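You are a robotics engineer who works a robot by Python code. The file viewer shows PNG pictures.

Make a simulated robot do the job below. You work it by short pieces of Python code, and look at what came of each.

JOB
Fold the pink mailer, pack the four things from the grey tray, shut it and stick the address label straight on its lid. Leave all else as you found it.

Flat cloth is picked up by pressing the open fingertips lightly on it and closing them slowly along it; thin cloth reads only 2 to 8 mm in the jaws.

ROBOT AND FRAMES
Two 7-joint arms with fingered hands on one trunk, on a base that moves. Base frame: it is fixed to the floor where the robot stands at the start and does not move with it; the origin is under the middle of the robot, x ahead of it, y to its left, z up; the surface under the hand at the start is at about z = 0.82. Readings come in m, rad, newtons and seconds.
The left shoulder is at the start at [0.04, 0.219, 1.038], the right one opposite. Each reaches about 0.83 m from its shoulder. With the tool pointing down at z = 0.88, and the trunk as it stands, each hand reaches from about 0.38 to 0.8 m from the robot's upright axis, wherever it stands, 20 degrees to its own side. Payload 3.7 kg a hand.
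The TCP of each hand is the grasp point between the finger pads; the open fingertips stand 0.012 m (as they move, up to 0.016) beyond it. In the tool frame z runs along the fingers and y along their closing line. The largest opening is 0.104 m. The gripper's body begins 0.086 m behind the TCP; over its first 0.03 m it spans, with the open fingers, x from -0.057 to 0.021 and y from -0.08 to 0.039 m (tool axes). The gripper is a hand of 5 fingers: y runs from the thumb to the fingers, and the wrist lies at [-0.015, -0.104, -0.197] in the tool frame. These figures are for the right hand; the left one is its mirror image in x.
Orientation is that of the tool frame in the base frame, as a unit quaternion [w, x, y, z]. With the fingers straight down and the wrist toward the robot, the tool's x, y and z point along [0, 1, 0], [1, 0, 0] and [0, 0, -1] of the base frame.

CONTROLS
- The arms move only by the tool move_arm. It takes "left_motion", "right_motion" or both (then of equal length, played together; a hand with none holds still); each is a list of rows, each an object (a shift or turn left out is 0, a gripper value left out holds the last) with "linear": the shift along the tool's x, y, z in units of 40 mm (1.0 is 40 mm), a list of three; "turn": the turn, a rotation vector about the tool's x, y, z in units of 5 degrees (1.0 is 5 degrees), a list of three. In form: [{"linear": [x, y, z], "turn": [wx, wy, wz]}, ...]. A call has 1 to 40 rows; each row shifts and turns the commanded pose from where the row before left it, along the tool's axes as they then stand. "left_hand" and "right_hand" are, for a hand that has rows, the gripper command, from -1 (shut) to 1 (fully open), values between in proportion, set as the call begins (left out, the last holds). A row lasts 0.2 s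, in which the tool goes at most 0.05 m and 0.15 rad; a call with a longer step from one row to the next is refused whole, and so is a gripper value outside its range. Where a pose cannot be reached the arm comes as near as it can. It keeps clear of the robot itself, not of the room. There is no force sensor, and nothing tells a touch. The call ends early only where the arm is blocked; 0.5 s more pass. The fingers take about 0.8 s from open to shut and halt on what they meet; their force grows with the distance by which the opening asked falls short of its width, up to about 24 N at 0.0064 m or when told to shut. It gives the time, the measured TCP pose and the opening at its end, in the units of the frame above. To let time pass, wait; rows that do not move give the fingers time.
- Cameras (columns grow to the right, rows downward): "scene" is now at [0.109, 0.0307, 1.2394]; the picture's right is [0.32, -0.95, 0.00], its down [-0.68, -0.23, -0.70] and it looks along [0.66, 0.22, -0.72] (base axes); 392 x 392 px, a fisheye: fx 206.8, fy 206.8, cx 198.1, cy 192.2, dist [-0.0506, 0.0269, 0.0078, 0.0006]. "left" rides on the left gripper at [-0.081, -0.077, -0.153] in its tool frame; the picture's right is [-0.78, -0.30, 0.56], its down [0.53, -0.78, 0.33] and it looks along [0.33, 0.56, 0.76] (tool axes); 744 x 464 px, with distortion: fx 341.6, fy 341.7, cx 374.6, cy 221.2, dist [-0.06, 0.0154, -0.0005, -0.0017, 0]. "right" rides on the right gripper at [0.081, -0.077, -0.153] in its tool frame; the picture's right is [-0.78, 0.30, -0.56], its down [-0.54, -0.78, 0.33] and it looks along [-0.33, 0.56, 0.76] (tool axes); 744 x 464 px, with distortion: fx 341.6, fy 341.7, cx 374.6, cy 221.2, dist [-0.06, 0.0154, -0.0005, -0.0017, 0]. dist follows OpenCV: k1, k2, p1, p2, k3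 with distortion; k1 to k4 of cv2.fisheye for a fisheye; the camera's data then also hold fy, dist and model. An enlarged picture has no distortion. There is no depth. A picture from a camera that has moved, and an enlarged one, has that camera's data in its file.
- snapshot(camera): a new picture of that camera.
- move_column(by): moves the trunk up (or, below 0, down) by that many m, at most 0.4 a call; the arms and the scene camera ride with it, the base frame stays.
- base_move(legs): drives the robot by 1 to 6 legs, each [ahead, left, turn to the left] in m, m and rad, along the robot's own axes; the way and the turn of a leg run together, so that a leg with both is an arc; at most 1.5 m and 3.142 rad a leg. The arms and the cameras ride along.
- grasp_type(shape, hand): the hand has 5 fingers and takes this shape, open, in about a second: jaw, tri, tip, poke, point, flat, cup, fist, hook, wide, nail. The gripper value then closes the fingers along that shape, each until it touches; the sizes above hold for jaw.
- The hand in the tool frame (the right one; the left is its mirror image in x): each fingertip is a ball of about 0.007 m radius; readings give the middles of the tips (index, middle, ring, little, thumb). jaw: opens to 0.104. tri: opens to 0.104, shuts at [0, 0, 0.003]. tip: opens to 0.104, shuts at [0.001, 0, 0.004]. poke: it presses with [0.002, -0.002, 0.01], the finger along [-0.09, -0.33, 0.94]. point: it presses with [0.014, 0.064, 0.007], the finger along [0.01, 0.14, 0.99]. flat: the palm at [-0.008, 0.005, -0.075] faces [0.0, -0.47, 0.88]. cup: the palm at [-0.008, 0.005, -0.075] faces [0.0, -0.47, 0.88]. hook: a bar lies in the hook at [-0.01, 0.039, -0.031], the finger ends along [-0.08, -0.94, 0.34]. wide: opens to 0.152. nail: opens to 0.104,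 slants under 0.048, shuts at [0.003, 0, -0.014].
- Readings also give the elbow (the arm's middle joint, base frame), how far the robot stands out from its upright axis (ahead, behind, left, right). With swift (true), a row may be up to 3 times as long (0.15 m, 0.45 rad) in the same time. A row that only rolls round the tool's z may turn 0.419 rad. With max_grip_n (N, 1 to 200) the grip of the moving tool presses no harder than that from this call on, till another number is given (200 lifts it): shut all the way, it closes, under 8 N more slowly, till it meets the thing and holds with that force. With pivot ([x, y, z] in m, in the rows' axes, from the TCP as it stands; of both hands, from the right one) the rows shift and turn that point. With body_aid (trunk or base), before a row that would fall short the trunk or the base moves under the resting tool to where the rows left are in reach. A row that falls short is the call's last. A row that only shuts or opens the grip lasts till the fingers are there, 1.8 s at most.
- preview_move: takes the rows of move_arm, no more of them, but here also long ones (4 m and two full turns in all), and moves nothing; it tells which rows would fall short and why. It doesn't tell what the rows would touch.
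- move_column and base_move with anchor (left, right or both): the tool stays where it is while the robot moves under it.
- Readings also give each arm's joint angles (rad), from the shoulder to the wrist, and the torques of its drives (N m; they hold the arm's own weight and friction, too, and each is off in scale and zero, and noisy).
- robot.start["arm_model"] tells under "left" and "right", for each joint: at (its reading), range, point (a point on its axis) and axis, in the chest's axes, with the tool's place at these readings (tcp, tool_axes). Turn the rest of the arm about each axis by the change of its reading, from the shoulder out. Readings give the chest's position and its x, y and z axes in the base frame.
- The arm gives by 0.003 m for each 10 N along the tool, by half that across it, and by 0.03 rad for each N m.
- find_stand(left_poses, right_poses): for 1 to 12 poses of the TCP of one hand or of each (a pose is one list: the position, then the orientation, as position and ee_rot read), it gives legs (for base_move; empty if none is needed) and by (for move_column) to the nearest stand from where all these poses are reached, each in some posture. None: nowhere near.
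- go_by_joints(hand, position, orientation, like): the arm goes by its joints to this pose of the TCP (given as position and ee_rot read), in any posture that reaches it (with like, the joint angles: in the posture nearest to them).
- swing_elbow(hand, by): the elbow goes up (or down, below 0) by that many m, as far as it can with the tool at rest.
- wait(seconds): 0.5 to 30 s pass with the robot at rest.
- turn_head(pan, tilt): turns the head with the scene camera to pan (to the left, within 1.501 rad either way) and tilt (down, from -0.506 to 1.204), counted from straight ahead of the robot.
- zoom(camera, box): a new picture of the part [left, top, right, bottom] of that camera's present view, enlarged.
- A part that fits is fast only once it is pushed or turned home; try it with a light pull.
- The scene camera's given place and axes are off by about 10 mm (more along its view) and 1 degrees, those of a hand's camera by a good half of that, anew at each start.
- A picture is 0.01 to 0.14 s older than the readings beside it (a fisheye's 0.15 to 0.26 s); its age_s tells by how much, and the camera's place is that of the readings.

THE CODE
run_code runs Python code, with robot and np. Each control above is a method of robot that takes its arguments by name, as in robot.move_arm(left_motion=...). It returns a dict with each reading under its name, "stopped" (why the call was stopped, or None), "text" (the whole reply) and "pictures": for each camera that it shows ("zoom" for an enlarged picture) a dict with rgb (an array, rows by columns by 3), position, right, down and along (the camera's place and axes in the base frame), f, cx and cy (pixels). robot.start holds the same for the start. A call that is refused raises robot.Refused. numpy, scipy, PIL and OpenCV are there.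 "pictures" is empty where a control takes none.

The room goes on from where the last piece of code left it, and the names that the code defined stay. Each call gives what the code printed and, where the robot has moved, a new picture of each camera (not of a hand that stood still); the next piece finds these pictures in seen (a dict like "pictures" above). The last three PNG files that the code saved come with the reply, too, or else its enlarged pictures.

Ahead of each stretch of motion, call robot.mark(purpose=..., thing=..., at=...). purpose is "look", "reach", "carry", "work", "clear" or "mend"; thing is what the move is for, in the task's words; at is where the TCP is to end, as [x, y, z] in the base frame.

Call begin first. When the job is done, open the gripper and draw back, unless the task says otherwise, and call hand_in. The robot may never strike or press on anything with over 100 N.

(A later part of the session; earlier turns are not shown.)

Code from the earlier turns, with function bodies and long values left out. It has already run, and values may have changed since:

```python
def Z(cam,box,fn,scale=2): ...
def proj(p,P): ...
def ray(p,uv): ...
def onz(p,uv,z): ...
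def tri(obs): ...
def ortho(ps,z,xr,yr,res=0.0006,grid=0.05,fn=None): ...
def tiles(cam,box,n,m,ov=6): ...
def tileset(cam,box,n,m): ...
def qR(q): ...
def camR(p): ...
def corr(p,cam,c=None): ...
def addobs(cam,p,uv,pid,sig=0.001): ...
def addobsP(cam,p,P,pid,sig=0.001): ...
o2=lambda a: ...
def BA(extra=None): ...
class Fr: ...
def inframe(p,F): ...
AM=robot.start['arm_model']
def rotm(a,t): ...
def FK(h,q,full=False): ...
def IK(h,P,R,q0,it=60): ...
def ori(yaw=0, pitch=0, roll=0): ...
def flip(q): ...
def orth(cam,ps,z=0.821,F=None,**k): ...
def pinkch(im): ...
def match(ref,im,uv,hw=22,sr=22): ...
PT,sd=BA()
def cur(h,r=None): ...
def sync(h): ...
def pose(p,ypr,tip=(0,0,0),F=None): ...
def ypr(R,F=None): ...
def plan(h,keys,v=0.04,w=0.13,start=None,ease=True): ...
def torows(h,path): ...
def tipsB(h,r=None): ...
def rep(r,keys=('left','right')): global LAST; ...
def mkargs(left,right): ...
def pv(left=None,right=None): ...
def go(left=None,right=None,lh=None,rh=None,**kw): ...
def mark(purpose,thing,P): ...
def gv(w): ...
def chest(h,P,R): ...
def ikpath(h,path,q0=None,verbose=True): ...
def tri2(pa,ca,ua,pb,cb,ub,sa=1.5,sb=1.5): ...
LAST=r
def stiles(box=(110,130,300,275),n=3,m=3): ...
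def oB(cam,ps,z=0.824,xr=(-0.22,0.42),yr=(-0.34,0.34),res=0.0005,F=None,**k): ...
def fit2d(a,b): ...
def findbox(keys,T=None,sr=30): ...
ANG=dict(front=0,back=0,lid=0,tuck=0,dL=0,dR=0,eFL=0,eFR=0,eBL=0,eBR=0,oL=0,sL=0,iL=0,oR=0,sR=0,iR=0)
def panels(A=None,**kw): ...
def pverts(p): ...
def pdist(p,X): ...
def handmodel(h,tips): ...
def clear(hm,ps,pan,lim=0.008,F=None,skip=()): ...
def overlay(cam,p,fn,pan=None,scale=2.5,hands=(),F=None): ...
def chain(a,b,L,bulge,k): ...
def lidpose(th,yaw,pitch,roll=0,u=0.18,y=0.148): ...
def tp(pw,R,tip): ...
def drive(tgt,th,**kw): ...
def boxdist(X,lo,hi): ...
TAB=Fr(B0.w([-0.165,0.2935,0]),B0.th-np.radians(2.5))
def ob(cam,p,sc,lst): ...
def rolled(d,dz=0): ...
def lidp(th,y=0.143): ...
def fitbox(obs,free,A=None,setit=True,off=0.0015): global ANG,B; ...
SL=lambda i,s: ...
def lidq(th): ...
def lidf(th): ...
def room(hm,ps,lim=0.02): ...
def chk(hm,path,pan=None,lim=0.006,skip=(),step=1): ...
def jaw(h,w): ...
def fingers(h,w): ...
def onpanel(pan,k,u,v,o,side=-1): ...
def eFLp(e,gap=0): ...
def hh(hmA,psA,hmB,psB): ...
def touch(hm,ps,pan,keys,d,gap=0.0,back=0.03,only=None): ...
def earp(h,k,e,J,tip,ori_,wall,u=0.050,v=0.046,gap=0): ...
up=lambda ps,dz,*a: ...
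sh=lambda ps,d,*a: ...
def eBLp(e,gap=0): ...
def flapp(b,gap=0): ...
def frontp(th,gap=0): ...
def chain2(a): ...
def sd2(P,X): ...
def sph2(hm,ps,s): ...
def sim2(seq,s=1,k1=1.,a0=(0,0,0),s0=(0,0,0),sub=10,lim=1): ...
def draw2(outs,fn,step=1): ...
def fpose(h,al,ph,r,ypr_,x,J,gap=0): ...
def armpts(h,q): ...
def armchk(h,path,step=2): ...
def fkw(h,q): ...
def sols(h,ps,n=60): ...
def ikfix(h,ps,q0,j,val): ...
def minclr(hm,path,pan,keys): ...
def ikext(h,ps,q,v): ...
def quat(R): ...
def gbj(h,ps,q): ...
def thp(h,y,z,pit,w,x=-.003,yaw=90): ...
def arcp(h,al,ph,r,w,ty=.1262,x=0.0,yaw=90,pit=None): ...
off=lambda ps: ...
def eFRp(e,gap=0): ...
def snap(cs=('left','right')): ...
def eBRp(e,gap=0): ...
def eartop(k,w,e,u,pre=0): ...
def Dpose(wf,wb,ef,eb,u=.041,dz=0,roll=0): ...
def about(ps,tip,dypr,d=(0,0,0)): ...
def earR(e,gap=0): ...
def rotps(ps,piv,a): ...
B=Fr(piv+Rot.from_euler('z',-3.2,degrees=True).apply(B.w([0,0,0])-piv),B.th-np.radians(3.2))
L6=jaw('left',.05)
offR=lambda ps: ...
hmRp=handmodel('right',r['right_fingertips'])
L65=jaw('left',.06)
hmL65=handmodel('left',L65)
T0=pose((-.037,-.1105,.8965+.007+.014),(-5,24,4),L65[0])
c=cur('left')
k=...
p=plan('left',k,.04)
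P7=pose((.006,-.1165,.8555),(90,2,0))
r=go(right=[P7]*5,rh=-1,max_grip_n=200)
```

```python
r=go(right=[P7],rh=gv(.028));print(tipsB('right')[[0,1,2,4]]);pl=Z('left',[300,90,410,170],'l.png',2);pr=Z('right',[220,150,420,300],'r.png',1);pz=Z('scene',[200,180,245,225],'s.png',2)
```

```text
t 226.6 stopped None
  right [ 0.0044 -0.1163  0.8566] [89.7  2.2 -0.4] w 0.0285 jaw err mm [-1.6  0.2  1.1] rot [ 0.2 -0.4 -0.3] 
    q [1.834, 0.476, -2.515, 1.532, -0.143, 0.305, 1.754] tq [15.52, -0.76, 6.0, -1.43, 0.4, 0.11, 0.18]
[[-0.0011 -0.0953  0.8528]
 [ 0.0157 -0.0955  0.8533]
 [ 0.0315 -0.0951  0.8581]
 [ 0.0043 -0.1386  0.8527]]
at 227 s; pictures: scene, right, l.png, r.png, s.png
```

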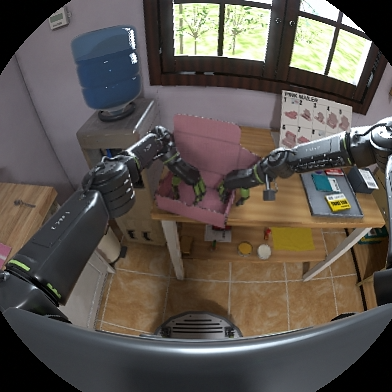

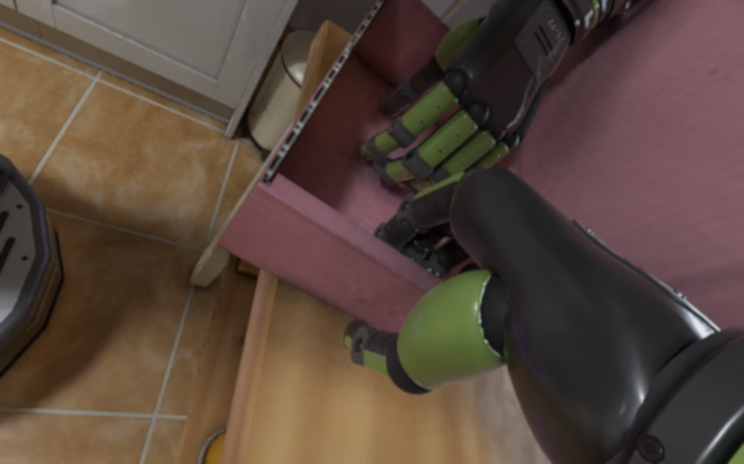

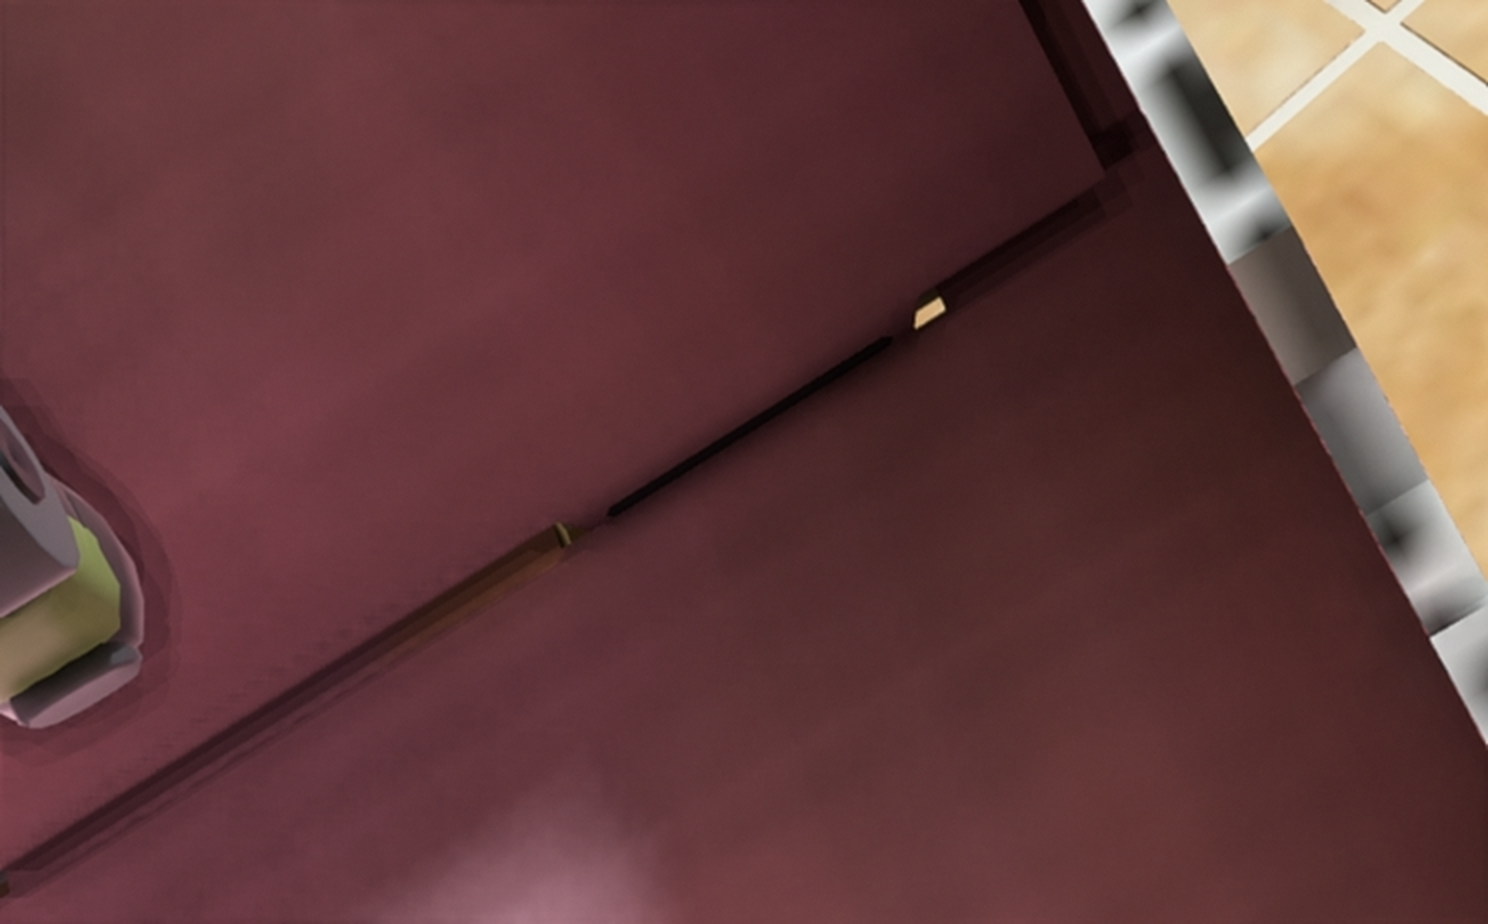

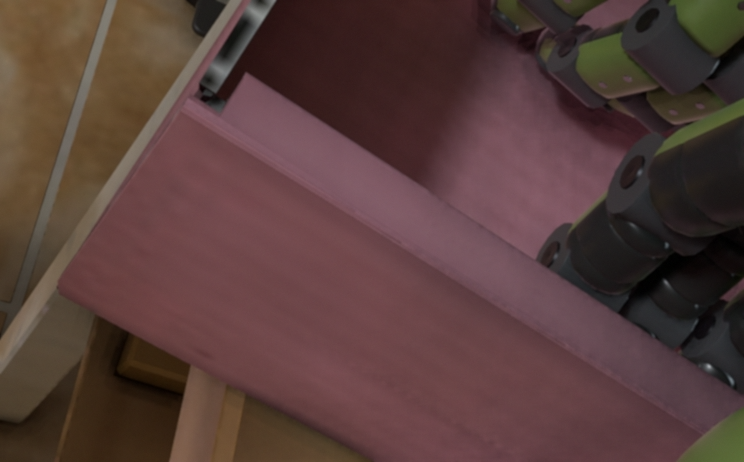

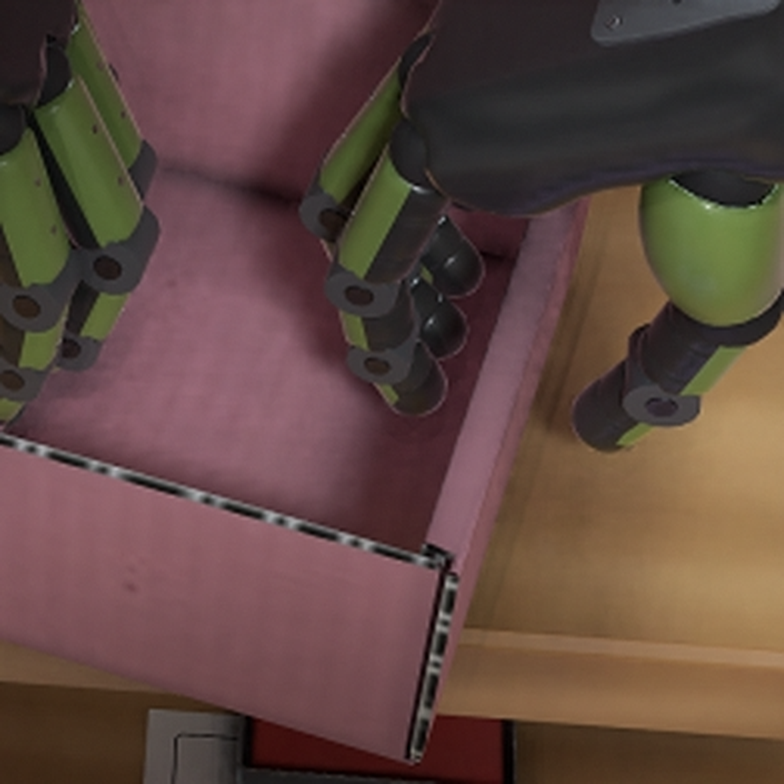

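```python
Z('right',[345,35,425,115],'a.png',2);Z('left',[360,370,560,464],'b.png',2);Z('scene',[160,180,185,205],'c.png',2)
```

```text
at 227 s; pictures: a.png, b.png, c.png
```

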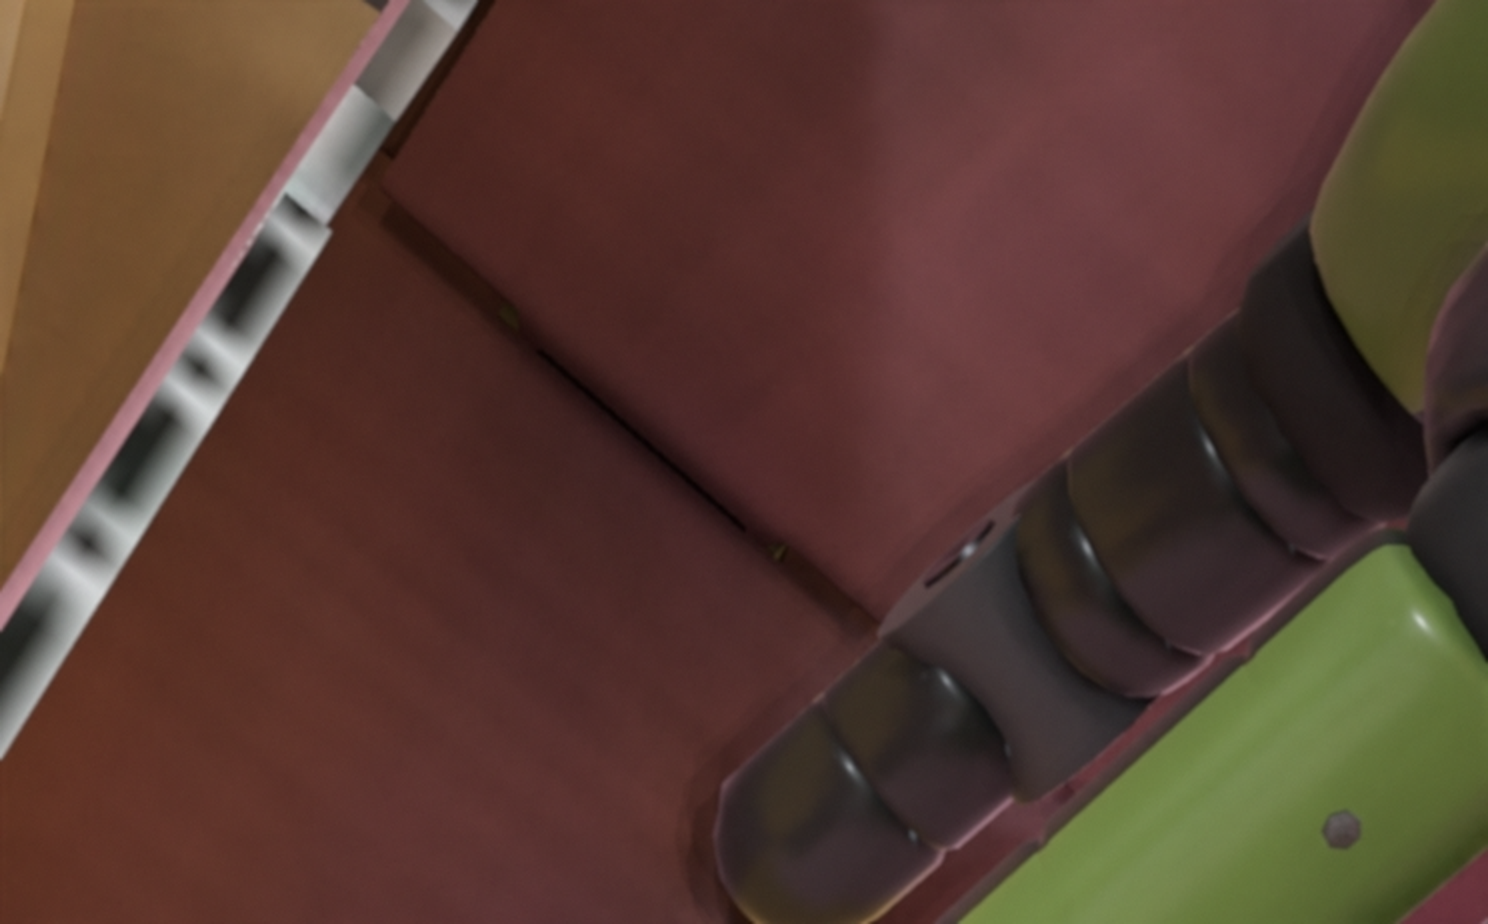

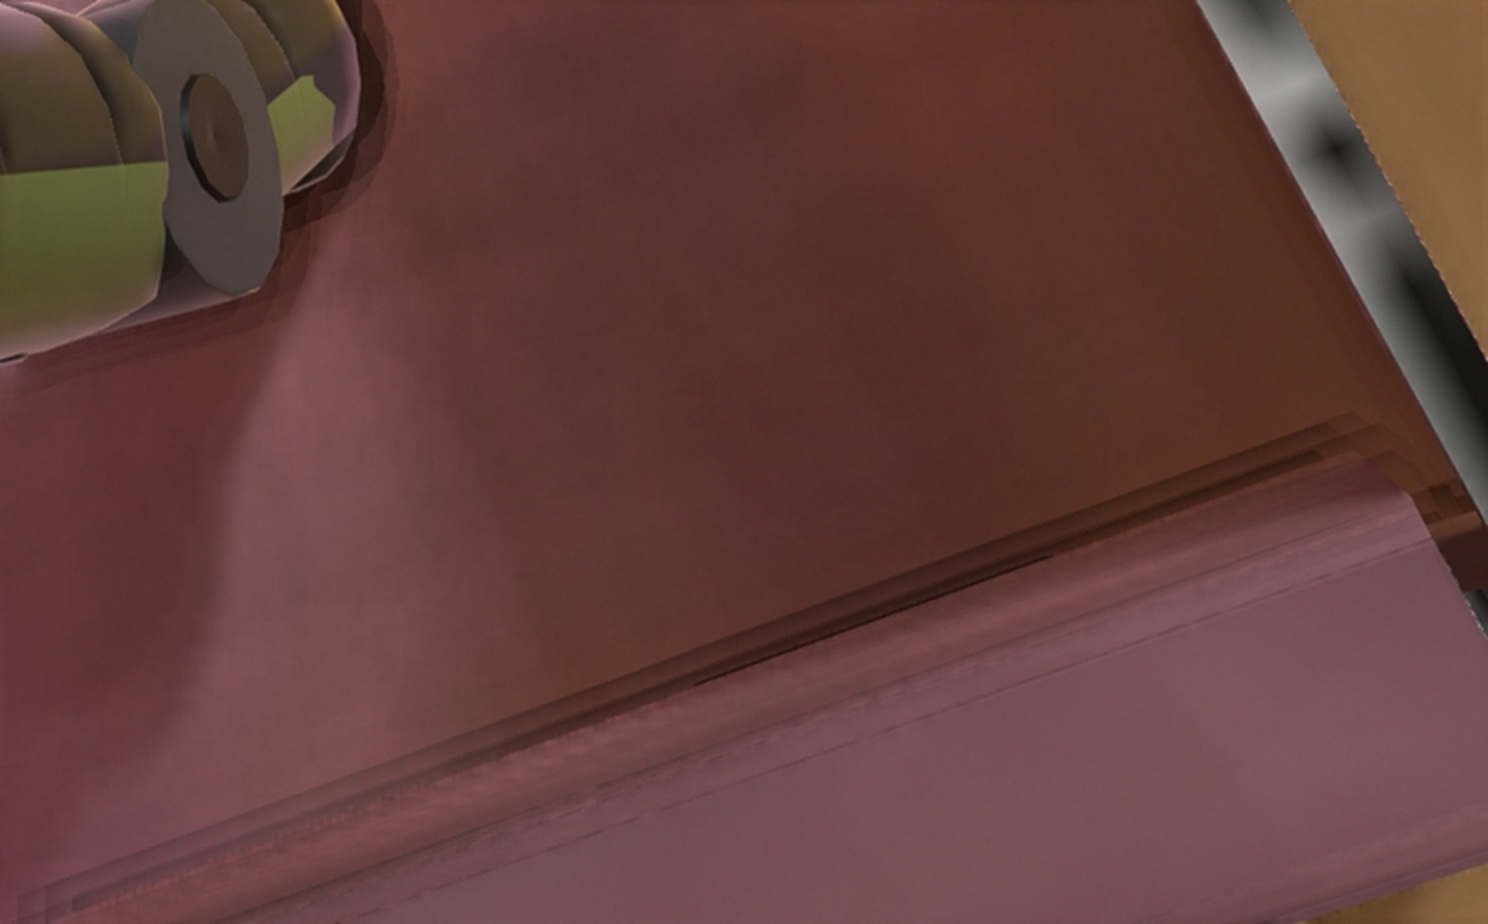

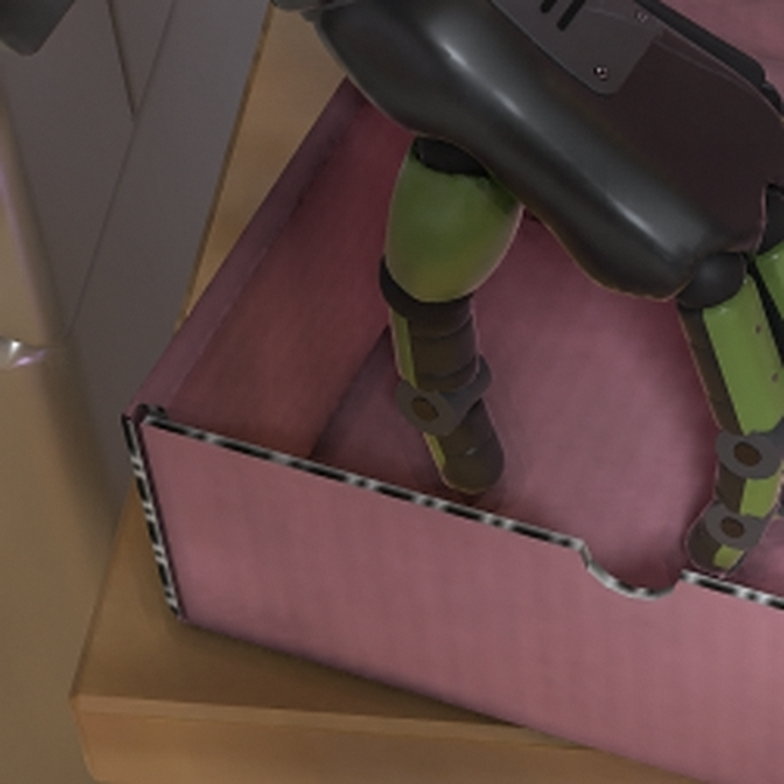

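```python
ANG.update(oR=90,sR=88,iR=92,eFR=90,eBR=90)
x,y,h=LAST['robot x, y, heading'];print('robot',TAB.l([x,y,0]),np.degrees(h-TAB.th),'start',TAB.l([0,0,0]),np.degrees(-TAB.th),LAST['stands out'])
print({k:np.round(TAB.l(v),3).tolist() for k,v in PT.items()})
print('box',TAB.l(B.w([0,0,0])),np.degrees(B.th-TAB.th))
print(np.round(np.array(AM['right']['point']),3))
robot.snapshot(camera='scene');Z('scene',[100,200,392,392],'a.png',3)
```

```text
robot [-0.4732 -0.1897  0.    ] 4.333973820850667 start [-0.3433 -0.5777  0.    ] -19.1 [0.67, 0.323, 0.277, 0.433]
{'Ldf': [0.431, -0.108, 0.825], 'LeB': [0.298, -0.099, 0.825], 'LeF': [0.041, -0.11, 0.825], 'LinF': [0.098, -0.024, 0.824], 'LinR': [0.234, -0.018, 0.825], 'Llid': [0.46, -0.17, 0.824], 'LoF': [0.094, -0.101, 0.825], 'LoR': [0.244, -0.095, 0.824], 'Ls1': [0.212, -0.175, 0.824], 'Ls2': [0.134, -0.178, 0.824], 'Ltk': [0.524, -0.176, 0.825], 'Rdf': [0.446, -0.443, 0.824], 'ReB': [0.314, -0.462, 0.824], 'ReF': [0.056, -0.473, 0.823], 'RinF': [0.121, -0.555, 0.822], 'RinR': [0.257, -0.549, 0.824], 'Rlid': [0.47, -0.379, 0.824], 'RoR': [0.261, -0.472, 0.824], 'Rs1': [0.222, -0.394, 0.823], 'Rs2': [0.144, -0.396, 0.823], 'Rtk': [0.533, -0.366, 0.824], 'cd1': [0.137, -0.762, 0.839], 'cd2': [0.118, -0.656, 0.838], 'dp1': [0.165, -0.861, 0.825], 'earB': [0.314, -0.462, 0.823], 'earF1': [0.105, -0.471, 0.823], 'earF2': [0.108, -0.467, 0.823], 'inF': [0.121, -0.555, 0.824], 'inR': [0.257, -0.549, 0.824], 'lb1': [0.244, -0.881, 0.899], 'lb2': [0.243, -0.956, 0.898], 'lidfl': [0.393, -0.446, 0.825], 'nb1': [0.241, -0.632, 0.837], 'nb2': [0.152, -0.629, 0.836], 'nl1': [0.228, -0.713, 0.838], 'nl2': [0.227, -0.756, 0.839], 'nl3': [0.149, -0.755, 0.838], 'nl4': [0.15, -0.711, 0.838], 'notch': [0.038, -0.292, 0.823], 'outF': [0.111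, -0.478, 0.823], 'outR': [0.26, -0.472, 0.824], 's1a': [0.236, -0.39, 0.824], 's1b': [0.235, -0.395, 0.825], 's1c': [0.206, -0.392, 0.824], 's1d': [0.206, -0.396, 0.824], 's2a': [0.158, -0.394, 0.824], 's2b': [0.158, -0.398, 0.824], 's2c': [0.128, -0.395, 0.824], 's2d': [0.127, -0.399, 0.824], 'sh0': [0.378, -0.51, 0.832], 'sh1': [0.379, -0.589, 0.833], 'sh2': [0.379, -0.669, 0.833], 'sh3': [0.38, -0.75, 0.833], 'sh4': [0.38, -0.828, 0.834], 'sh5': [0.379, -0.908, 0.835], 'wx1': [0.298, -0.826, 0.839], 'wx2': [0.29, -0.719, 0.838], 'wx3': [0.26, -0.828, 0.84], 'wx4': [0.25, -0.721, 0.839]}
box [ 0.0709 -0.1469  0.    ] -15.208262617049455
[[ 0.038 -0.152  0.   ]
 [ 0.038 -0.221  0.   ]
 [ 0.123 -0.237  0.039]
 [ 0.325 -0.256  0.133]
 [ 0.385 -0.193  0.173]
 [ 0.48  -0.035  0.246]
 [ 0.514 -0.034  0.202]]
at 227 s; pictures: a.png
```

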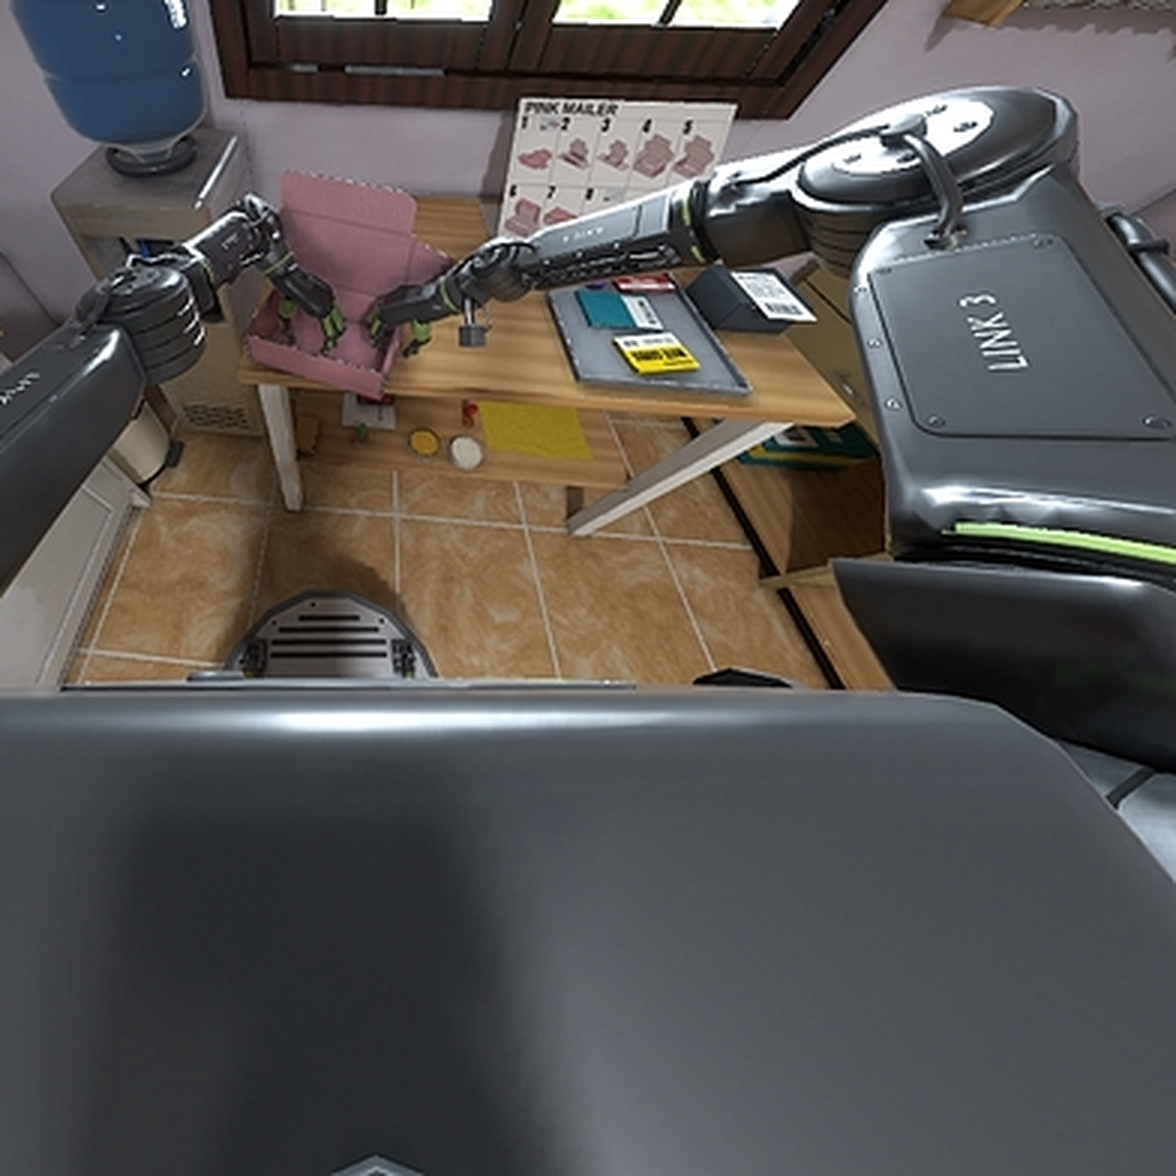

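```python
import inspect
snap()
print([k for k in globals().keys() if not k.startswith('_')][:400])
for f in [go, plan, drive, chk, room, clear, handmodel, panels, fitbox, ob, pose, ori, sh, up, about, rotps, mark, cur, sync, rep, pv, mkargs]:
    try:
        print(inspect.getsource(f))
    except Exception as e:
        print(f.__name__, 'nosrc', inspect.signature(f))
```

```text
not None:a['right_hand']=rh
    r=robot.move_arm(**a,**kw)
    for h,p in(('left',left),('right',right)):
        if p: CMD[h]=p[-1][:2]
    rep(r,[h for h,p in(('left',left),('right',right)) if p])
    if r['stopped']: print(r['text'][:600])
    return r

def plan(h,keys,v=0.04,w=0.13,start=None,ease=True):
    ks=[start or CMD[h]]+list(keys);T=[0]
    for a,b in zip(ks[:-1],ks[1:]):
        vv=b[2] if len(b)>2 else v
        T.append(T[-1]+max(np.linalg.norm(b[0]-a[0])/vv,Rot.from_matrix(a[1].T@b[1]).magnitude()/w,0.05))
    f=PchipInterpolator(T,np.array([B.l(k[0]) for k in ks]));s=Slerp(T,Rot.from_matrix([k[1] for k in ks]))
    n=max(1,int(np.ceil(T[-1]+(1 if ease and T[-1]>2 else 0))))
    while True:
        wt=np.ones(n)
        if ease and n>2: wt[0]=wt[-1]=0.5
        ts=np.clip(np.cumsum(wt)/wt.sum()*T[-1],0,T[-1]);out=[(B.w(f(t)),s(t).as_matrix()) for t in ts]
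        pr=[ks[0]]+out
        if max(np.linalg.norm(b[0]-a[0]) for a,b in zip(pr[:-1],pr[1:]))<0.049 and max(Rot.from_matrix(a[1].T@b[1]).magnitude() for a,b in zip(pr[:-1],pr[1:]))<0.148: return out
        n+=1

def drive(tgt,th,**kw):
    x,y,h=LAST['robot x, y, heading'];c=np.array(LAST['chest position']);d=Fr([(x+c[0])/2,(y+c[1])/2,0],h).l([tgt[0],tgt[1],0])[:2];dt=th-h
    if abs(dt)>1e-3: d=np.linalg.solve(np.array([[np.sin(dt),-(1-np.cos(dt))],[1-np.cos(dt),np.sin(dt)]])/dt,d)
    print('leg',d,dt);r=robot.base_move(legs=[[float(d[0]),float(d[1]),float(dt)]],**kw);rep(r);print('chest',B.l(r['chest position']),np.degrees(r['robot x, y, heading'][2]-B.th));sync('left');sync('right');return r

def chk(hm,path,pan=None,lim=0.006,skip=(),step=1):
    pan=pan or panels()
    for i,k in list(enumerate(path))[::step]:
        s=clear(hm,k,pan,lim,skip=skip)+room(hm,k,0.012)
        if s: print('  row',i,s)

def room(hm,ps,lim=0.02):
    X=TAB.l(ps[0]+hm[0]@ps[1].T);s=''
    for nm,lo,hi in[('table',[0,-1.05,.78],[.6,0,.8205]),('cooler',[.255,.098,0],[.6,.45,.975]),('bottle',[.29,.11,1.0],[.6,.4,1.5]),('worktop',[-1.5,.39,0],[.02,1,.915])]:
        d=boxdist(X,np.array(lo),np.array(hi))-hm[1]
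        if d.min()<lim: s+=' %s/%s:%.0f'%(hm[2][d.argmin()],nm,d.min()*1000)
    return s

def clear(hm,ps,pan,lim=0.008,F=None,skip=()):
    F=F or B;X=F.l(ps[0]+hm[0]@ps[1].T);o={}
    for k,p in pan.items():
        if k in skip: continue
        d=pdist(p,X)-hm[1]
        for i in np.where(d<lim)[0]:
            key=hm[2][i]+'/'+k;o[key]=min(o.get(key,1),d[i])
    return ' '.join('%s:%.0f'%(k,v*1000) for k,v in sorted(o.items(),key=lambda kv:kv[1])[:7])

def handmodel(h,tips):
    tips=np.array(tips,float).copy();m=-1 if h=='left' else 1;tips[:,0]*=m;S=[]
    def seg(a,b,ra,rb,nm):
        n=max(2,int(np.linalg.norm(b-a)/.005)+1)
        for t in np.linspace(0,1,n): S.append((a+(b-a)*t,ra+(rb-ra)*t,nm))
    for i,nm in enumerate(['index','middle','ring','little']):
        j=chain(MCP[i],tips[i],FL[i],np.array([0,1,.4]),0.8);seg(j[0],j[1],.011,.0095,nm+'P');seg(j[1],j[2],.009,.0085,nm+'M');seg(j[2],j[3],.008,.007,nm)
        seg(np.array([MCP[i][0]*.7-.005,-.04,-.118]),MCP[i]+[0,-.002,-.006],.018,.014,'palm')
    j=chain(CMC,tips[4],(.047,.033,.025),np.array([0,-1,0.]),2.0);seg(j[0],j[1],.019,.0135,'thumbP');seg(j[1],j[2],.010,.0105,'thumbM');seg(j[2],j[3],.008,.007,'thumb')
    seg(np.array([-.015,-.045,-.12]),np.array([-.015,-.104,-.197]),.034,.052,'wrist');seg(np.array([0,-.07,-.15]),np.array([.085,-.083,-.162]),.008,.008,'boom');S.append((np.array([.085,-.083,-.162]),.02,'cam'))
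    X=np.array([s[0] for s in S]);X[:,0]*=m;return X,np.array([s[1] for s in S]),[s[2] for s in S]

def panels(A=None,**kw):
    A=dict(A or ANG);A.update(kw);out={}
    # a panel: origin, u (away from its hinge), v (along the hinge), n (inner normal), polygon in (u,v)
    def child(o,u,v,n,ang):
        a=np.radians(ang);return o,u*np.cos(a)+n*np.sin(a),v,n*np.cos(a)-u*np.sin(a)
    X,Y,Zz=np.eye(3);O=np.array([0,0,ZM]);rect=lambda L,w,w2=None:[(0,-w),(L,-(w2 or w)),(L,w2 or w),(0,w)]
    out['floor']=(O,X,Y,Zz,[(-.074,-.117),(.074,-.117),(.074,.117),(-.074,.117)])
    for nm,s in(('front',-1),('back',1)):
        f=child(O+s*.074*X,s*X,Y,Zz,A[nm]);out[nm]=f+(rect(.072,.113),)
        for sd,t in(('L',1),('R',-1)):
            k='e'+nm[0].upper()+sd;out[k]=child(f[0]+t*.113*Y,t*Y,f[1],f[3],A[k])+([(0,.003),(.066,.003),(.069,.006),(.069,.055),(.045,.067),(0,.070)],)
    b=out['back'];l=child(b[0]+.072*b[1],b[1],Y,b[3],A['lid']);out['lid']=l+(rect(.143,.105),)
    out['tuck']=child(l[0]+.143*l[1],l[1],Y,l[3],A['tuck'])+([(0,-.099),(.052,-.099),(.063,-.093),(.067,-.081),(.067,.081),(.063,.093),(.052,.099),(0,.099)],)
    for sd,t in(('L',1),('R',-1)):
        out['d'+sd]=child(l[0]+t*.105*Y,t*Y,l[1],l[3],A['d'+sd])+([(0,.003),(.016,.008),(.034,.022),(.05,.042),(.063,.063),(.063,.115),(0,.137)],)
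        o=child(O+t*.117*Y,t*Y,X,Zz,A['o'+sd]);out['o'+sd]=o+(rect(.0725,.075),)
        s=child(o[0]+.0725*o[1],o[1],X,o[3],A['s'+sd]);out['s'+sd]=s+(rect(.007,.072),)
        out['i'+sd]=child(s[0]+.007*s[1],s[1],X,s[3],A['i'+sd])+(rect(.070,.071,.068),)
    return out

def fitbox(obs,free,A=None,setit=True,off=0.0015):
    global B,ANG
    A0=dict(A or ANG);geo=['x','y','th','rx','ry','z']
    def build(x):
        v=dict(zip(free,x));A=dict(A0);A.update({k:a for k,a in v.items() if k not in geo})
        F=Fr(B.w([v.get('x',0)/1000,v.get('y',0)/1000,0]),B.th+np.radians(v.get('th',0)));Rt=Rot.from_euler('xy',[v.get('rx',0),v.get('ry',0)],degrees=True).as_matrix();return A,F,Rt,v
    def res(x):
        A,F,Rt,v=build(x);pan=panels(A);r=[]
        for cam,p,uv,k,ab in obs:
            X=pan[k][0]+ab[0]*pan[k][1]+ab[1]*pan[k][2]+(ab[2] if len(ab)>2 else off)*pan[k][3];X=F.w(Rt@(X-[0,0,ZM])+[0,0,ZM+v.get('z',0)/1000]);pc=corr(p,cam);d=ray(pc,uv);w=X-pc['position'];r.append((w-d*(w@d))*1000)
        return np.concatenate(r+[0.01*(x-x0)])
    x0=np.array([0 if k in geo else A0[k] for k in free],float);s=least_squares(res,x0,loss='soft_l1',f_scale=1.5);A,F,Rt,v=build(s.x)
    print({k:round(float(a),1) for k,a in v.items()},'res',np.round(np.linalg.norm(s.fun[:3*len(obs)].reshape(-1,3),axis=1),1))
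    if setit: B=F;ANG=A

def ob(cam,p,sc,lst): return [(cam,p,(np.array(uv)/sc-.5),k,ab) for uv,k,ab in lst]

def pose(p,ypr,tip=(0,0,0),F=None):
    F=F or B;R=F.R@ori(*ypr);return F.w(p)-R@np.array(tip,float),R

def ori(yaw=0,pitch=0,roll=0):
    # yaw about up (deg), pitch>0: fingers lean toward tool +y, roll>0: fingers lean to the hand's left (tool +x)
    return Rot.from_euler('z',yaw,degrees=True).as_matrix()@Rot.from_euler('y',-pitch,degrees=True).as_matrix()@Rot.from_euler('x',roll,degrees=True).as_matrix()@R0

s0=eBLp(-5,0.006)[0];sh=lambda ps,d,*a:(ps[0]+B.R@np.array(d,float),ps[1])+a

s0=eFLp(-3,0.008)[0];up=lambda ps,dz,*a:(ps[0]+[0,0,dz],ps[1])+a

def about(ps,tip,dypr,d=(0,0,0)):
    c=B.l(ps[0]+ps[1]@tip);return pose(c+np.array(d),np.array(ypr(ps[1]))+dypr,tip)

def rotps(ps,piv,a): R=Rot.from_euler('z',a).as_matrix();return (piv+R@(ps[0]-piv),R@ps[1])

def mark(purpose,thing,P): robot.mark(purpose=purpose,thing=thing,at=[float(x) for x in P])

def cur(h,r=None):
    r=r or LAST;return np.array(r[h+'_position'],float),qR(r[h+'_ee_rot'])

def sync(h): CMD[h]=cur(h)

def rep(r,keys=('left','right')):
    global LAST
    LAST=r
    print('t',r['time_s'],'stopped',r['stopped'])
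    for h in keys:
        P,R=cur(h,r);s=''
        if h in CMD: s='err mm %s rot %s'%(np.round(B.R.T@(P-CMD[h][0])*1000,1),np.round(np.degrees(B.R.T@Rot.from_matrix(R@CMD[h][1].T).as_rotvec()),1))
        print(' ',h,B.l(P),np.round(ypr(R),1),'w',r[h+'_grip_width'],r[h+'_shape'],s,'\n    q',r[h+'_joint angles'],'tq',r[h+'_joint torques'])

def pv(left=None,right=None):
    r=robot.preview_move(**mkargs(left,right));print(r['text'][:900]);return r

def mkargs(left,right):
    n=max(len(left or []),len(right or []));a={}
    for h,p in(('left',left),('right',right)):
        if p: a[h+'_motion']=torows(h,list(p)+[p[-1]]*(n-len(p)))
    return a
at 227 s; pictures: none, as the robot has not moved
```

```python
from PIL import Image
for c in ['scene','left','right']:
    p=robot.snapshot(camera=c)['pictures'][c]
    im=Image.fromarray(p['rgb'])
    if c=='scene': im=im.resize((980,980),Image.LANCZOS)
    im.save('cur_%s.png'%c)
rep(LAST)
```

```text
t 226.6 stopped None
  left [-0.0165  0.0322  0.8353] [-89.2   1.3  -9.6] w 0.05 jaw err mm [-0.1  2.   6.8] rot [-0.8 -4.4  0.3] 
    q [1.286, -0.089, -1.454, 0.131, -1.103, 1.559, 1.429] tq [7.6, 0.27, -0.17, 0.88, -0.92, -0.56, -0.25]
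  right [ 0.0044 -0.1163  0.8566] [89.7  2.2 -0.4] w 0.0285 jaw err mm [-1.6  0.2  1.1] rot [ 0.2 -0.4 -0.3] 
    q [1.834, 0.476, -2.515, 1.532, -0.143, 0.305, 1.754] tq [15.52, -0.76, 6.0, -1.43, 0.4, 0.11, 0.18]
at 227 s; pictures: cur_scene.png, cur_left.png, cur_right.png
```

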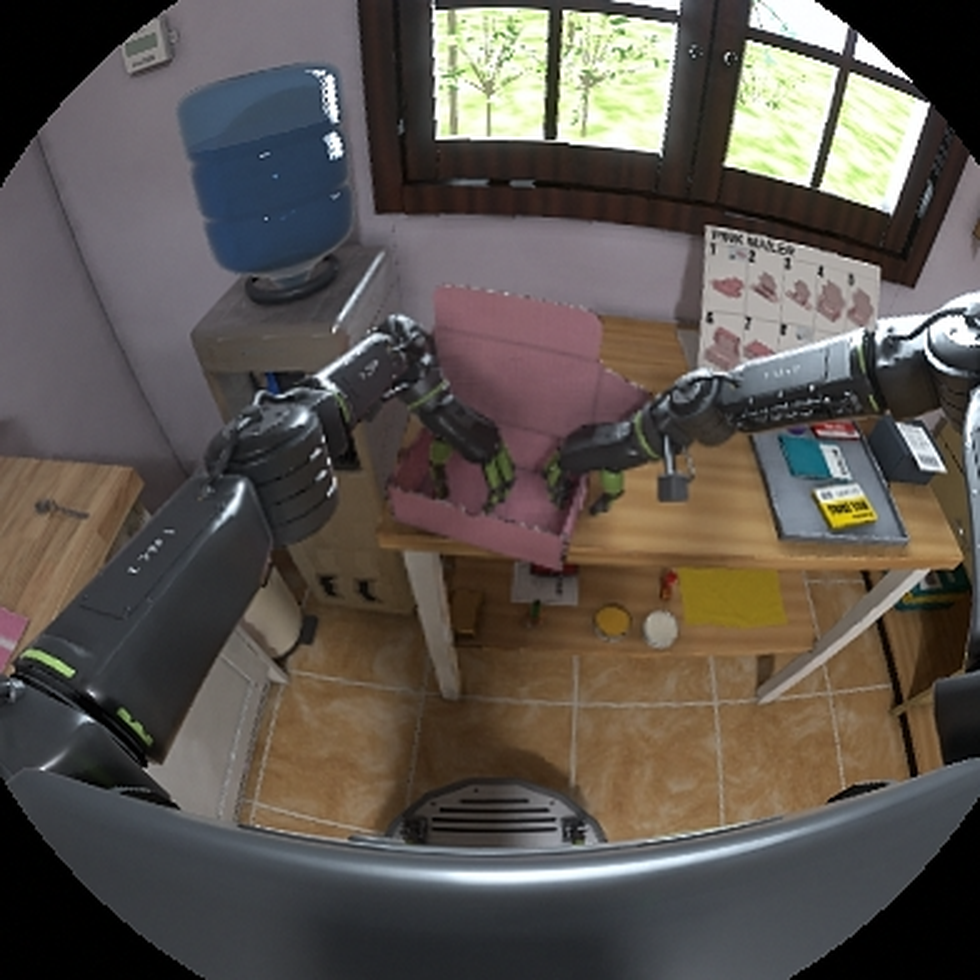

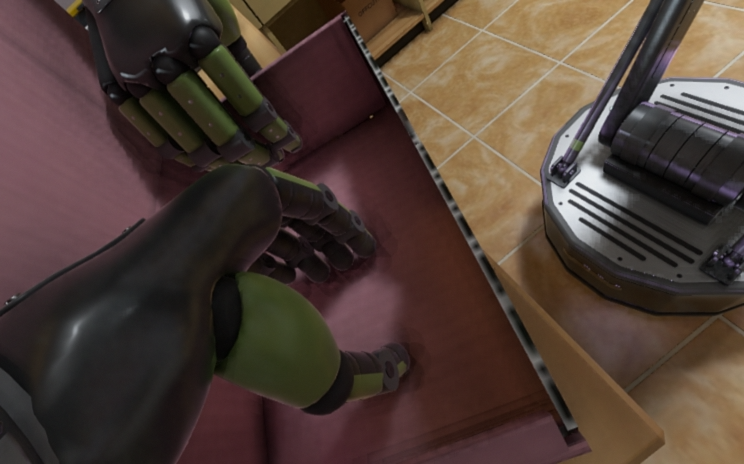

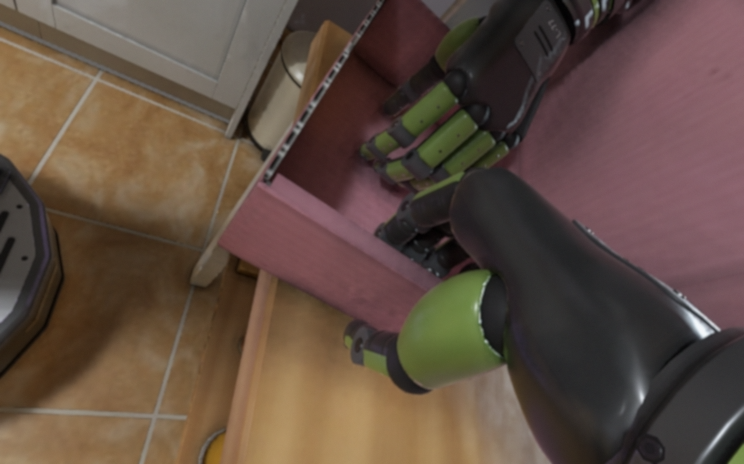

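```python
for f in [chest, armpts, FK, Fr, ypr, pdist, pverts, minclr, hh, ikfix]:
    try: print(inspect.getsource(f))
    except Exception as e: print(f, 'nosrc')
print(AM['right']['range'],AM['left']['range'])
print(LAST['chest position'],LAST['chest axes'],LAST['robot x, y, heading'],LAST['stands out'])
print(TAB.l(LAST['chest position']))
print({k:np.round(TAB.l(v),3).tolist() for k,v in PT.items()})
Z('scene',[290,150,392,240],'tray.png',2)
```

```text
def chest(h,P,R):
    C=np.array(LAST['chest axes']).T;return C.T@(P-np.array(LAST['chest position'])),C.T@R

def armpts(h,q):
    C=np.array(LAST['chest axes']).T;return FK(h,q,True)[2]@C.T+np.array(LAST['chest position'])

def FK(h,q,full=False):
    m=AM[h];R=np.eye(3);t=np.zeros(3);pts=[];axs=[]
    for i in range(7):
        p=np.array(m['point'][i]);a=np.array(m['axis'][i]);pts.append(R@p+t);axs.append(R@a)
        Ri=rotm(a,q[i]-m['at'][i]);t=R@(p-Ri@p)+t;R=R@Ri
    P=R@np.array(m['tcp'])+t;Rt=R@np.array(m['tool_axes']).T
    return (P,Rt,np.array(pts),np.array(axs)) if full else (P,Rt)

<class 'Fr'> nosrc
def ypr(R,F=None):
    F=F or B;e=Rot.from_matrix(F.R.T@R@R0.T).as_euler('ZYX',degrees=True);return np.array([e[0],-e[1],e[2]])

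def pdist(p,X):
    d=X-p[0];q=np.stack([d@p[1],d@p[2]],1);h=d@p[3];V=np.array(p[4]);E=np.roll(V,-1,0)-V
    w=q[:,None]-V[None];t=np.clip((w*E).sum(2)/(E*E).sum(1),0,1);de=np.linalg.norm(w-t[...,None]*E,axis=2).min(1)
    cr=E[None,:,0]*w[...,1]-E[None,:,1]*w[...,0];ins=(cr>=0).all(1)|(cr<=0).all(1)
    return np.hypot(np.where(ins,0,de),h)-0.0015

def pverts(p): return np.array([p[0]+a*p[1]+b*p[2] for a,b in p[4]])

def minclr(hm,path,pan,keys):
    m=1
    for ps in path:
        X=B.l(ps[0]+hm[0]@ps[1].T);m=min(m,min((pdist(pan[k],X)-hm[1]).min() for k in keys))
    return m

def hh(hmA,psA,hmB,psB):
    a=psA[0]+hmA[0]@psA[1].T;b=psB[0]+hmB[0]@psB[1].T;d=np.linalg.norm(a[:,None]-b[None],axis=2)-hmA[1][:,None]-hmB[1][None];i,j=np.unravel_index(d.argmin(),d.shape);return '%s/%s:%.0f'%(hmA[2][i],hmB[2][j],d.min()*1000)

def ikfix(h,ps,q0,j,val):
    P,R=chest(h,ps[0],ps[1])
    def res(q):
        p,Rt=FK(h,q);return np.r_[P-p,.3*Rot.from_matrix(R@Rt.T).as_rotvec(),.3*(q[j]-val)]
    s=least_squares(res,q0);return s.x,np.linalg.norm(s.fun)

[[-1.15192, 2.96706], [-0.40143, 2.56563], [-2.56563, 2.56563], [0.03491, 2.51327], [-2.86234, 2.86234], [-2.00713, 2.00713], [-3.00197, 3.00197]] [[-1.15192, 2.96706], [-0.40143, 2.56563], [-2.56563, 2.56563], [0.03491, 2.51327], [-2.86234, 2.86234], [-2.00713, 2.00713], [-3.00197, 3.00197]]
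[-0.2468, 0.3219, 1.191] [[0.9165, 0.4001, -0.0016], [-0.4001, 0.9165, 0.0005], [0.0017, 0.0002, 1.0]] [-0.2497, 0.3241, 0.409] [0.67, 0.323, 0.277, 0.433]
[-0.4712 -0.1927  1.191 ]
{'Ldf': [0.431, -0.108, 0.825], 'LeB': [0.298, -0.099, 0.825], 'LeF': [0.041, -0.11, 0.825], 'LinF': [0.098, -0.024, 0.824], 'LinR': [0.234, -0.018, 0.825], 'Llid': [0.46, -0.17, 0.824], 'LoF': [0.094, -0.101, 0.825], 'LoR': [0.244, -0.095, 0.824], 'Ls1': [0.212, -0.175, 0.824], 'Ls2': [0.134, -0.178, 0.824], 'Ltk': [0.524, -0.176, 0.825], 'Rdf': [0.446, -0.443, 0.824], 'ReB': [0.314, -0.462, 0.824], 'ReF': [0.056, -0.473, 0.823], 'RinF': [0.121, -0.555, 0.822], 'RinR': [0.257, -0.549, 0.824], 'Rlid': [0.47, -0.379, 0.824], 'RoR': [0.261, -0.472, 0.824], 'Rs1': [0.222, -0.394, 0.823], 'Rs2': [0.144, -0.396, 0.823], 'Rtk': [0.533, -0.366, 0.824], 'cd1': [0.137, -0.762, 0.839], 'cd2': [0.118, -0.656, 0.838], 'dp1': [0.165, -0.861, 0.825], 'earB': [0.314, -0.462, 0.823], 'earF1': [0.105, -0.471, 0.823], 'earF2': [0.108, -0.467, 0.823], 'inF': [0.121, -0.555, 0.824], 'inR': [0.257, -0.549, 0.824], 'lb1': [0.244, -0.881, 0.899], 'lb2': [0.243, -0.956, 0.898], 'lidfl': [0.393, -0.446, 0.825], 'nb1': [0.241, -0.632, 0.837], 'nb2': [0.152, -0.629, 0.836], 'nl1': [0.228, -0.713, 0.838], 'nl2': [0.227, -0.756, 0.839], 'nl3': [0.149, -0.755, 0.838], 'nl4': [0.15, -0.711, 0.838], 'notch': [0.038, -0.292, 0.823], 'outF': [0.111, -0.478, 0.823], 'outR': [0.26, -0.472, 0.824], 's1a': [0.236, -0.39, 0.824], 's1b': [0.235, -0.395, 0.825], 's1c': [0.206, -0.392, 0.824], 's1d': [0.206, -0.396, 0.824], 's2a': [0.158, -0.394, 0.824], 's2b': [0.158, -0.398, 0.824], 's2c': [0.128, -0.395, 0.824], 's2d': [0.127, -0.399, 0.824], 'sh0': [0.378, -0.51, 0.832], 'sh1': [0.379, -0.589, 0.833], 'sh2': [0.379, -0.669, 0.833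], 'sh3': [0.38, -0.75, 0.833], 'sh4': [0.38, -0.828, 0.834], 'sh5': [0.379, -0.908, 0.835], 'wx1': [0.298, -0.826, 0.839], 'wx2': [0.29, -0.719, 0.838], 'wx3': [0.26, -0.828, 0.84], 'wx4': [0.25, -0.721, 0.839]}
at 227 s; pictures: tray.png
```

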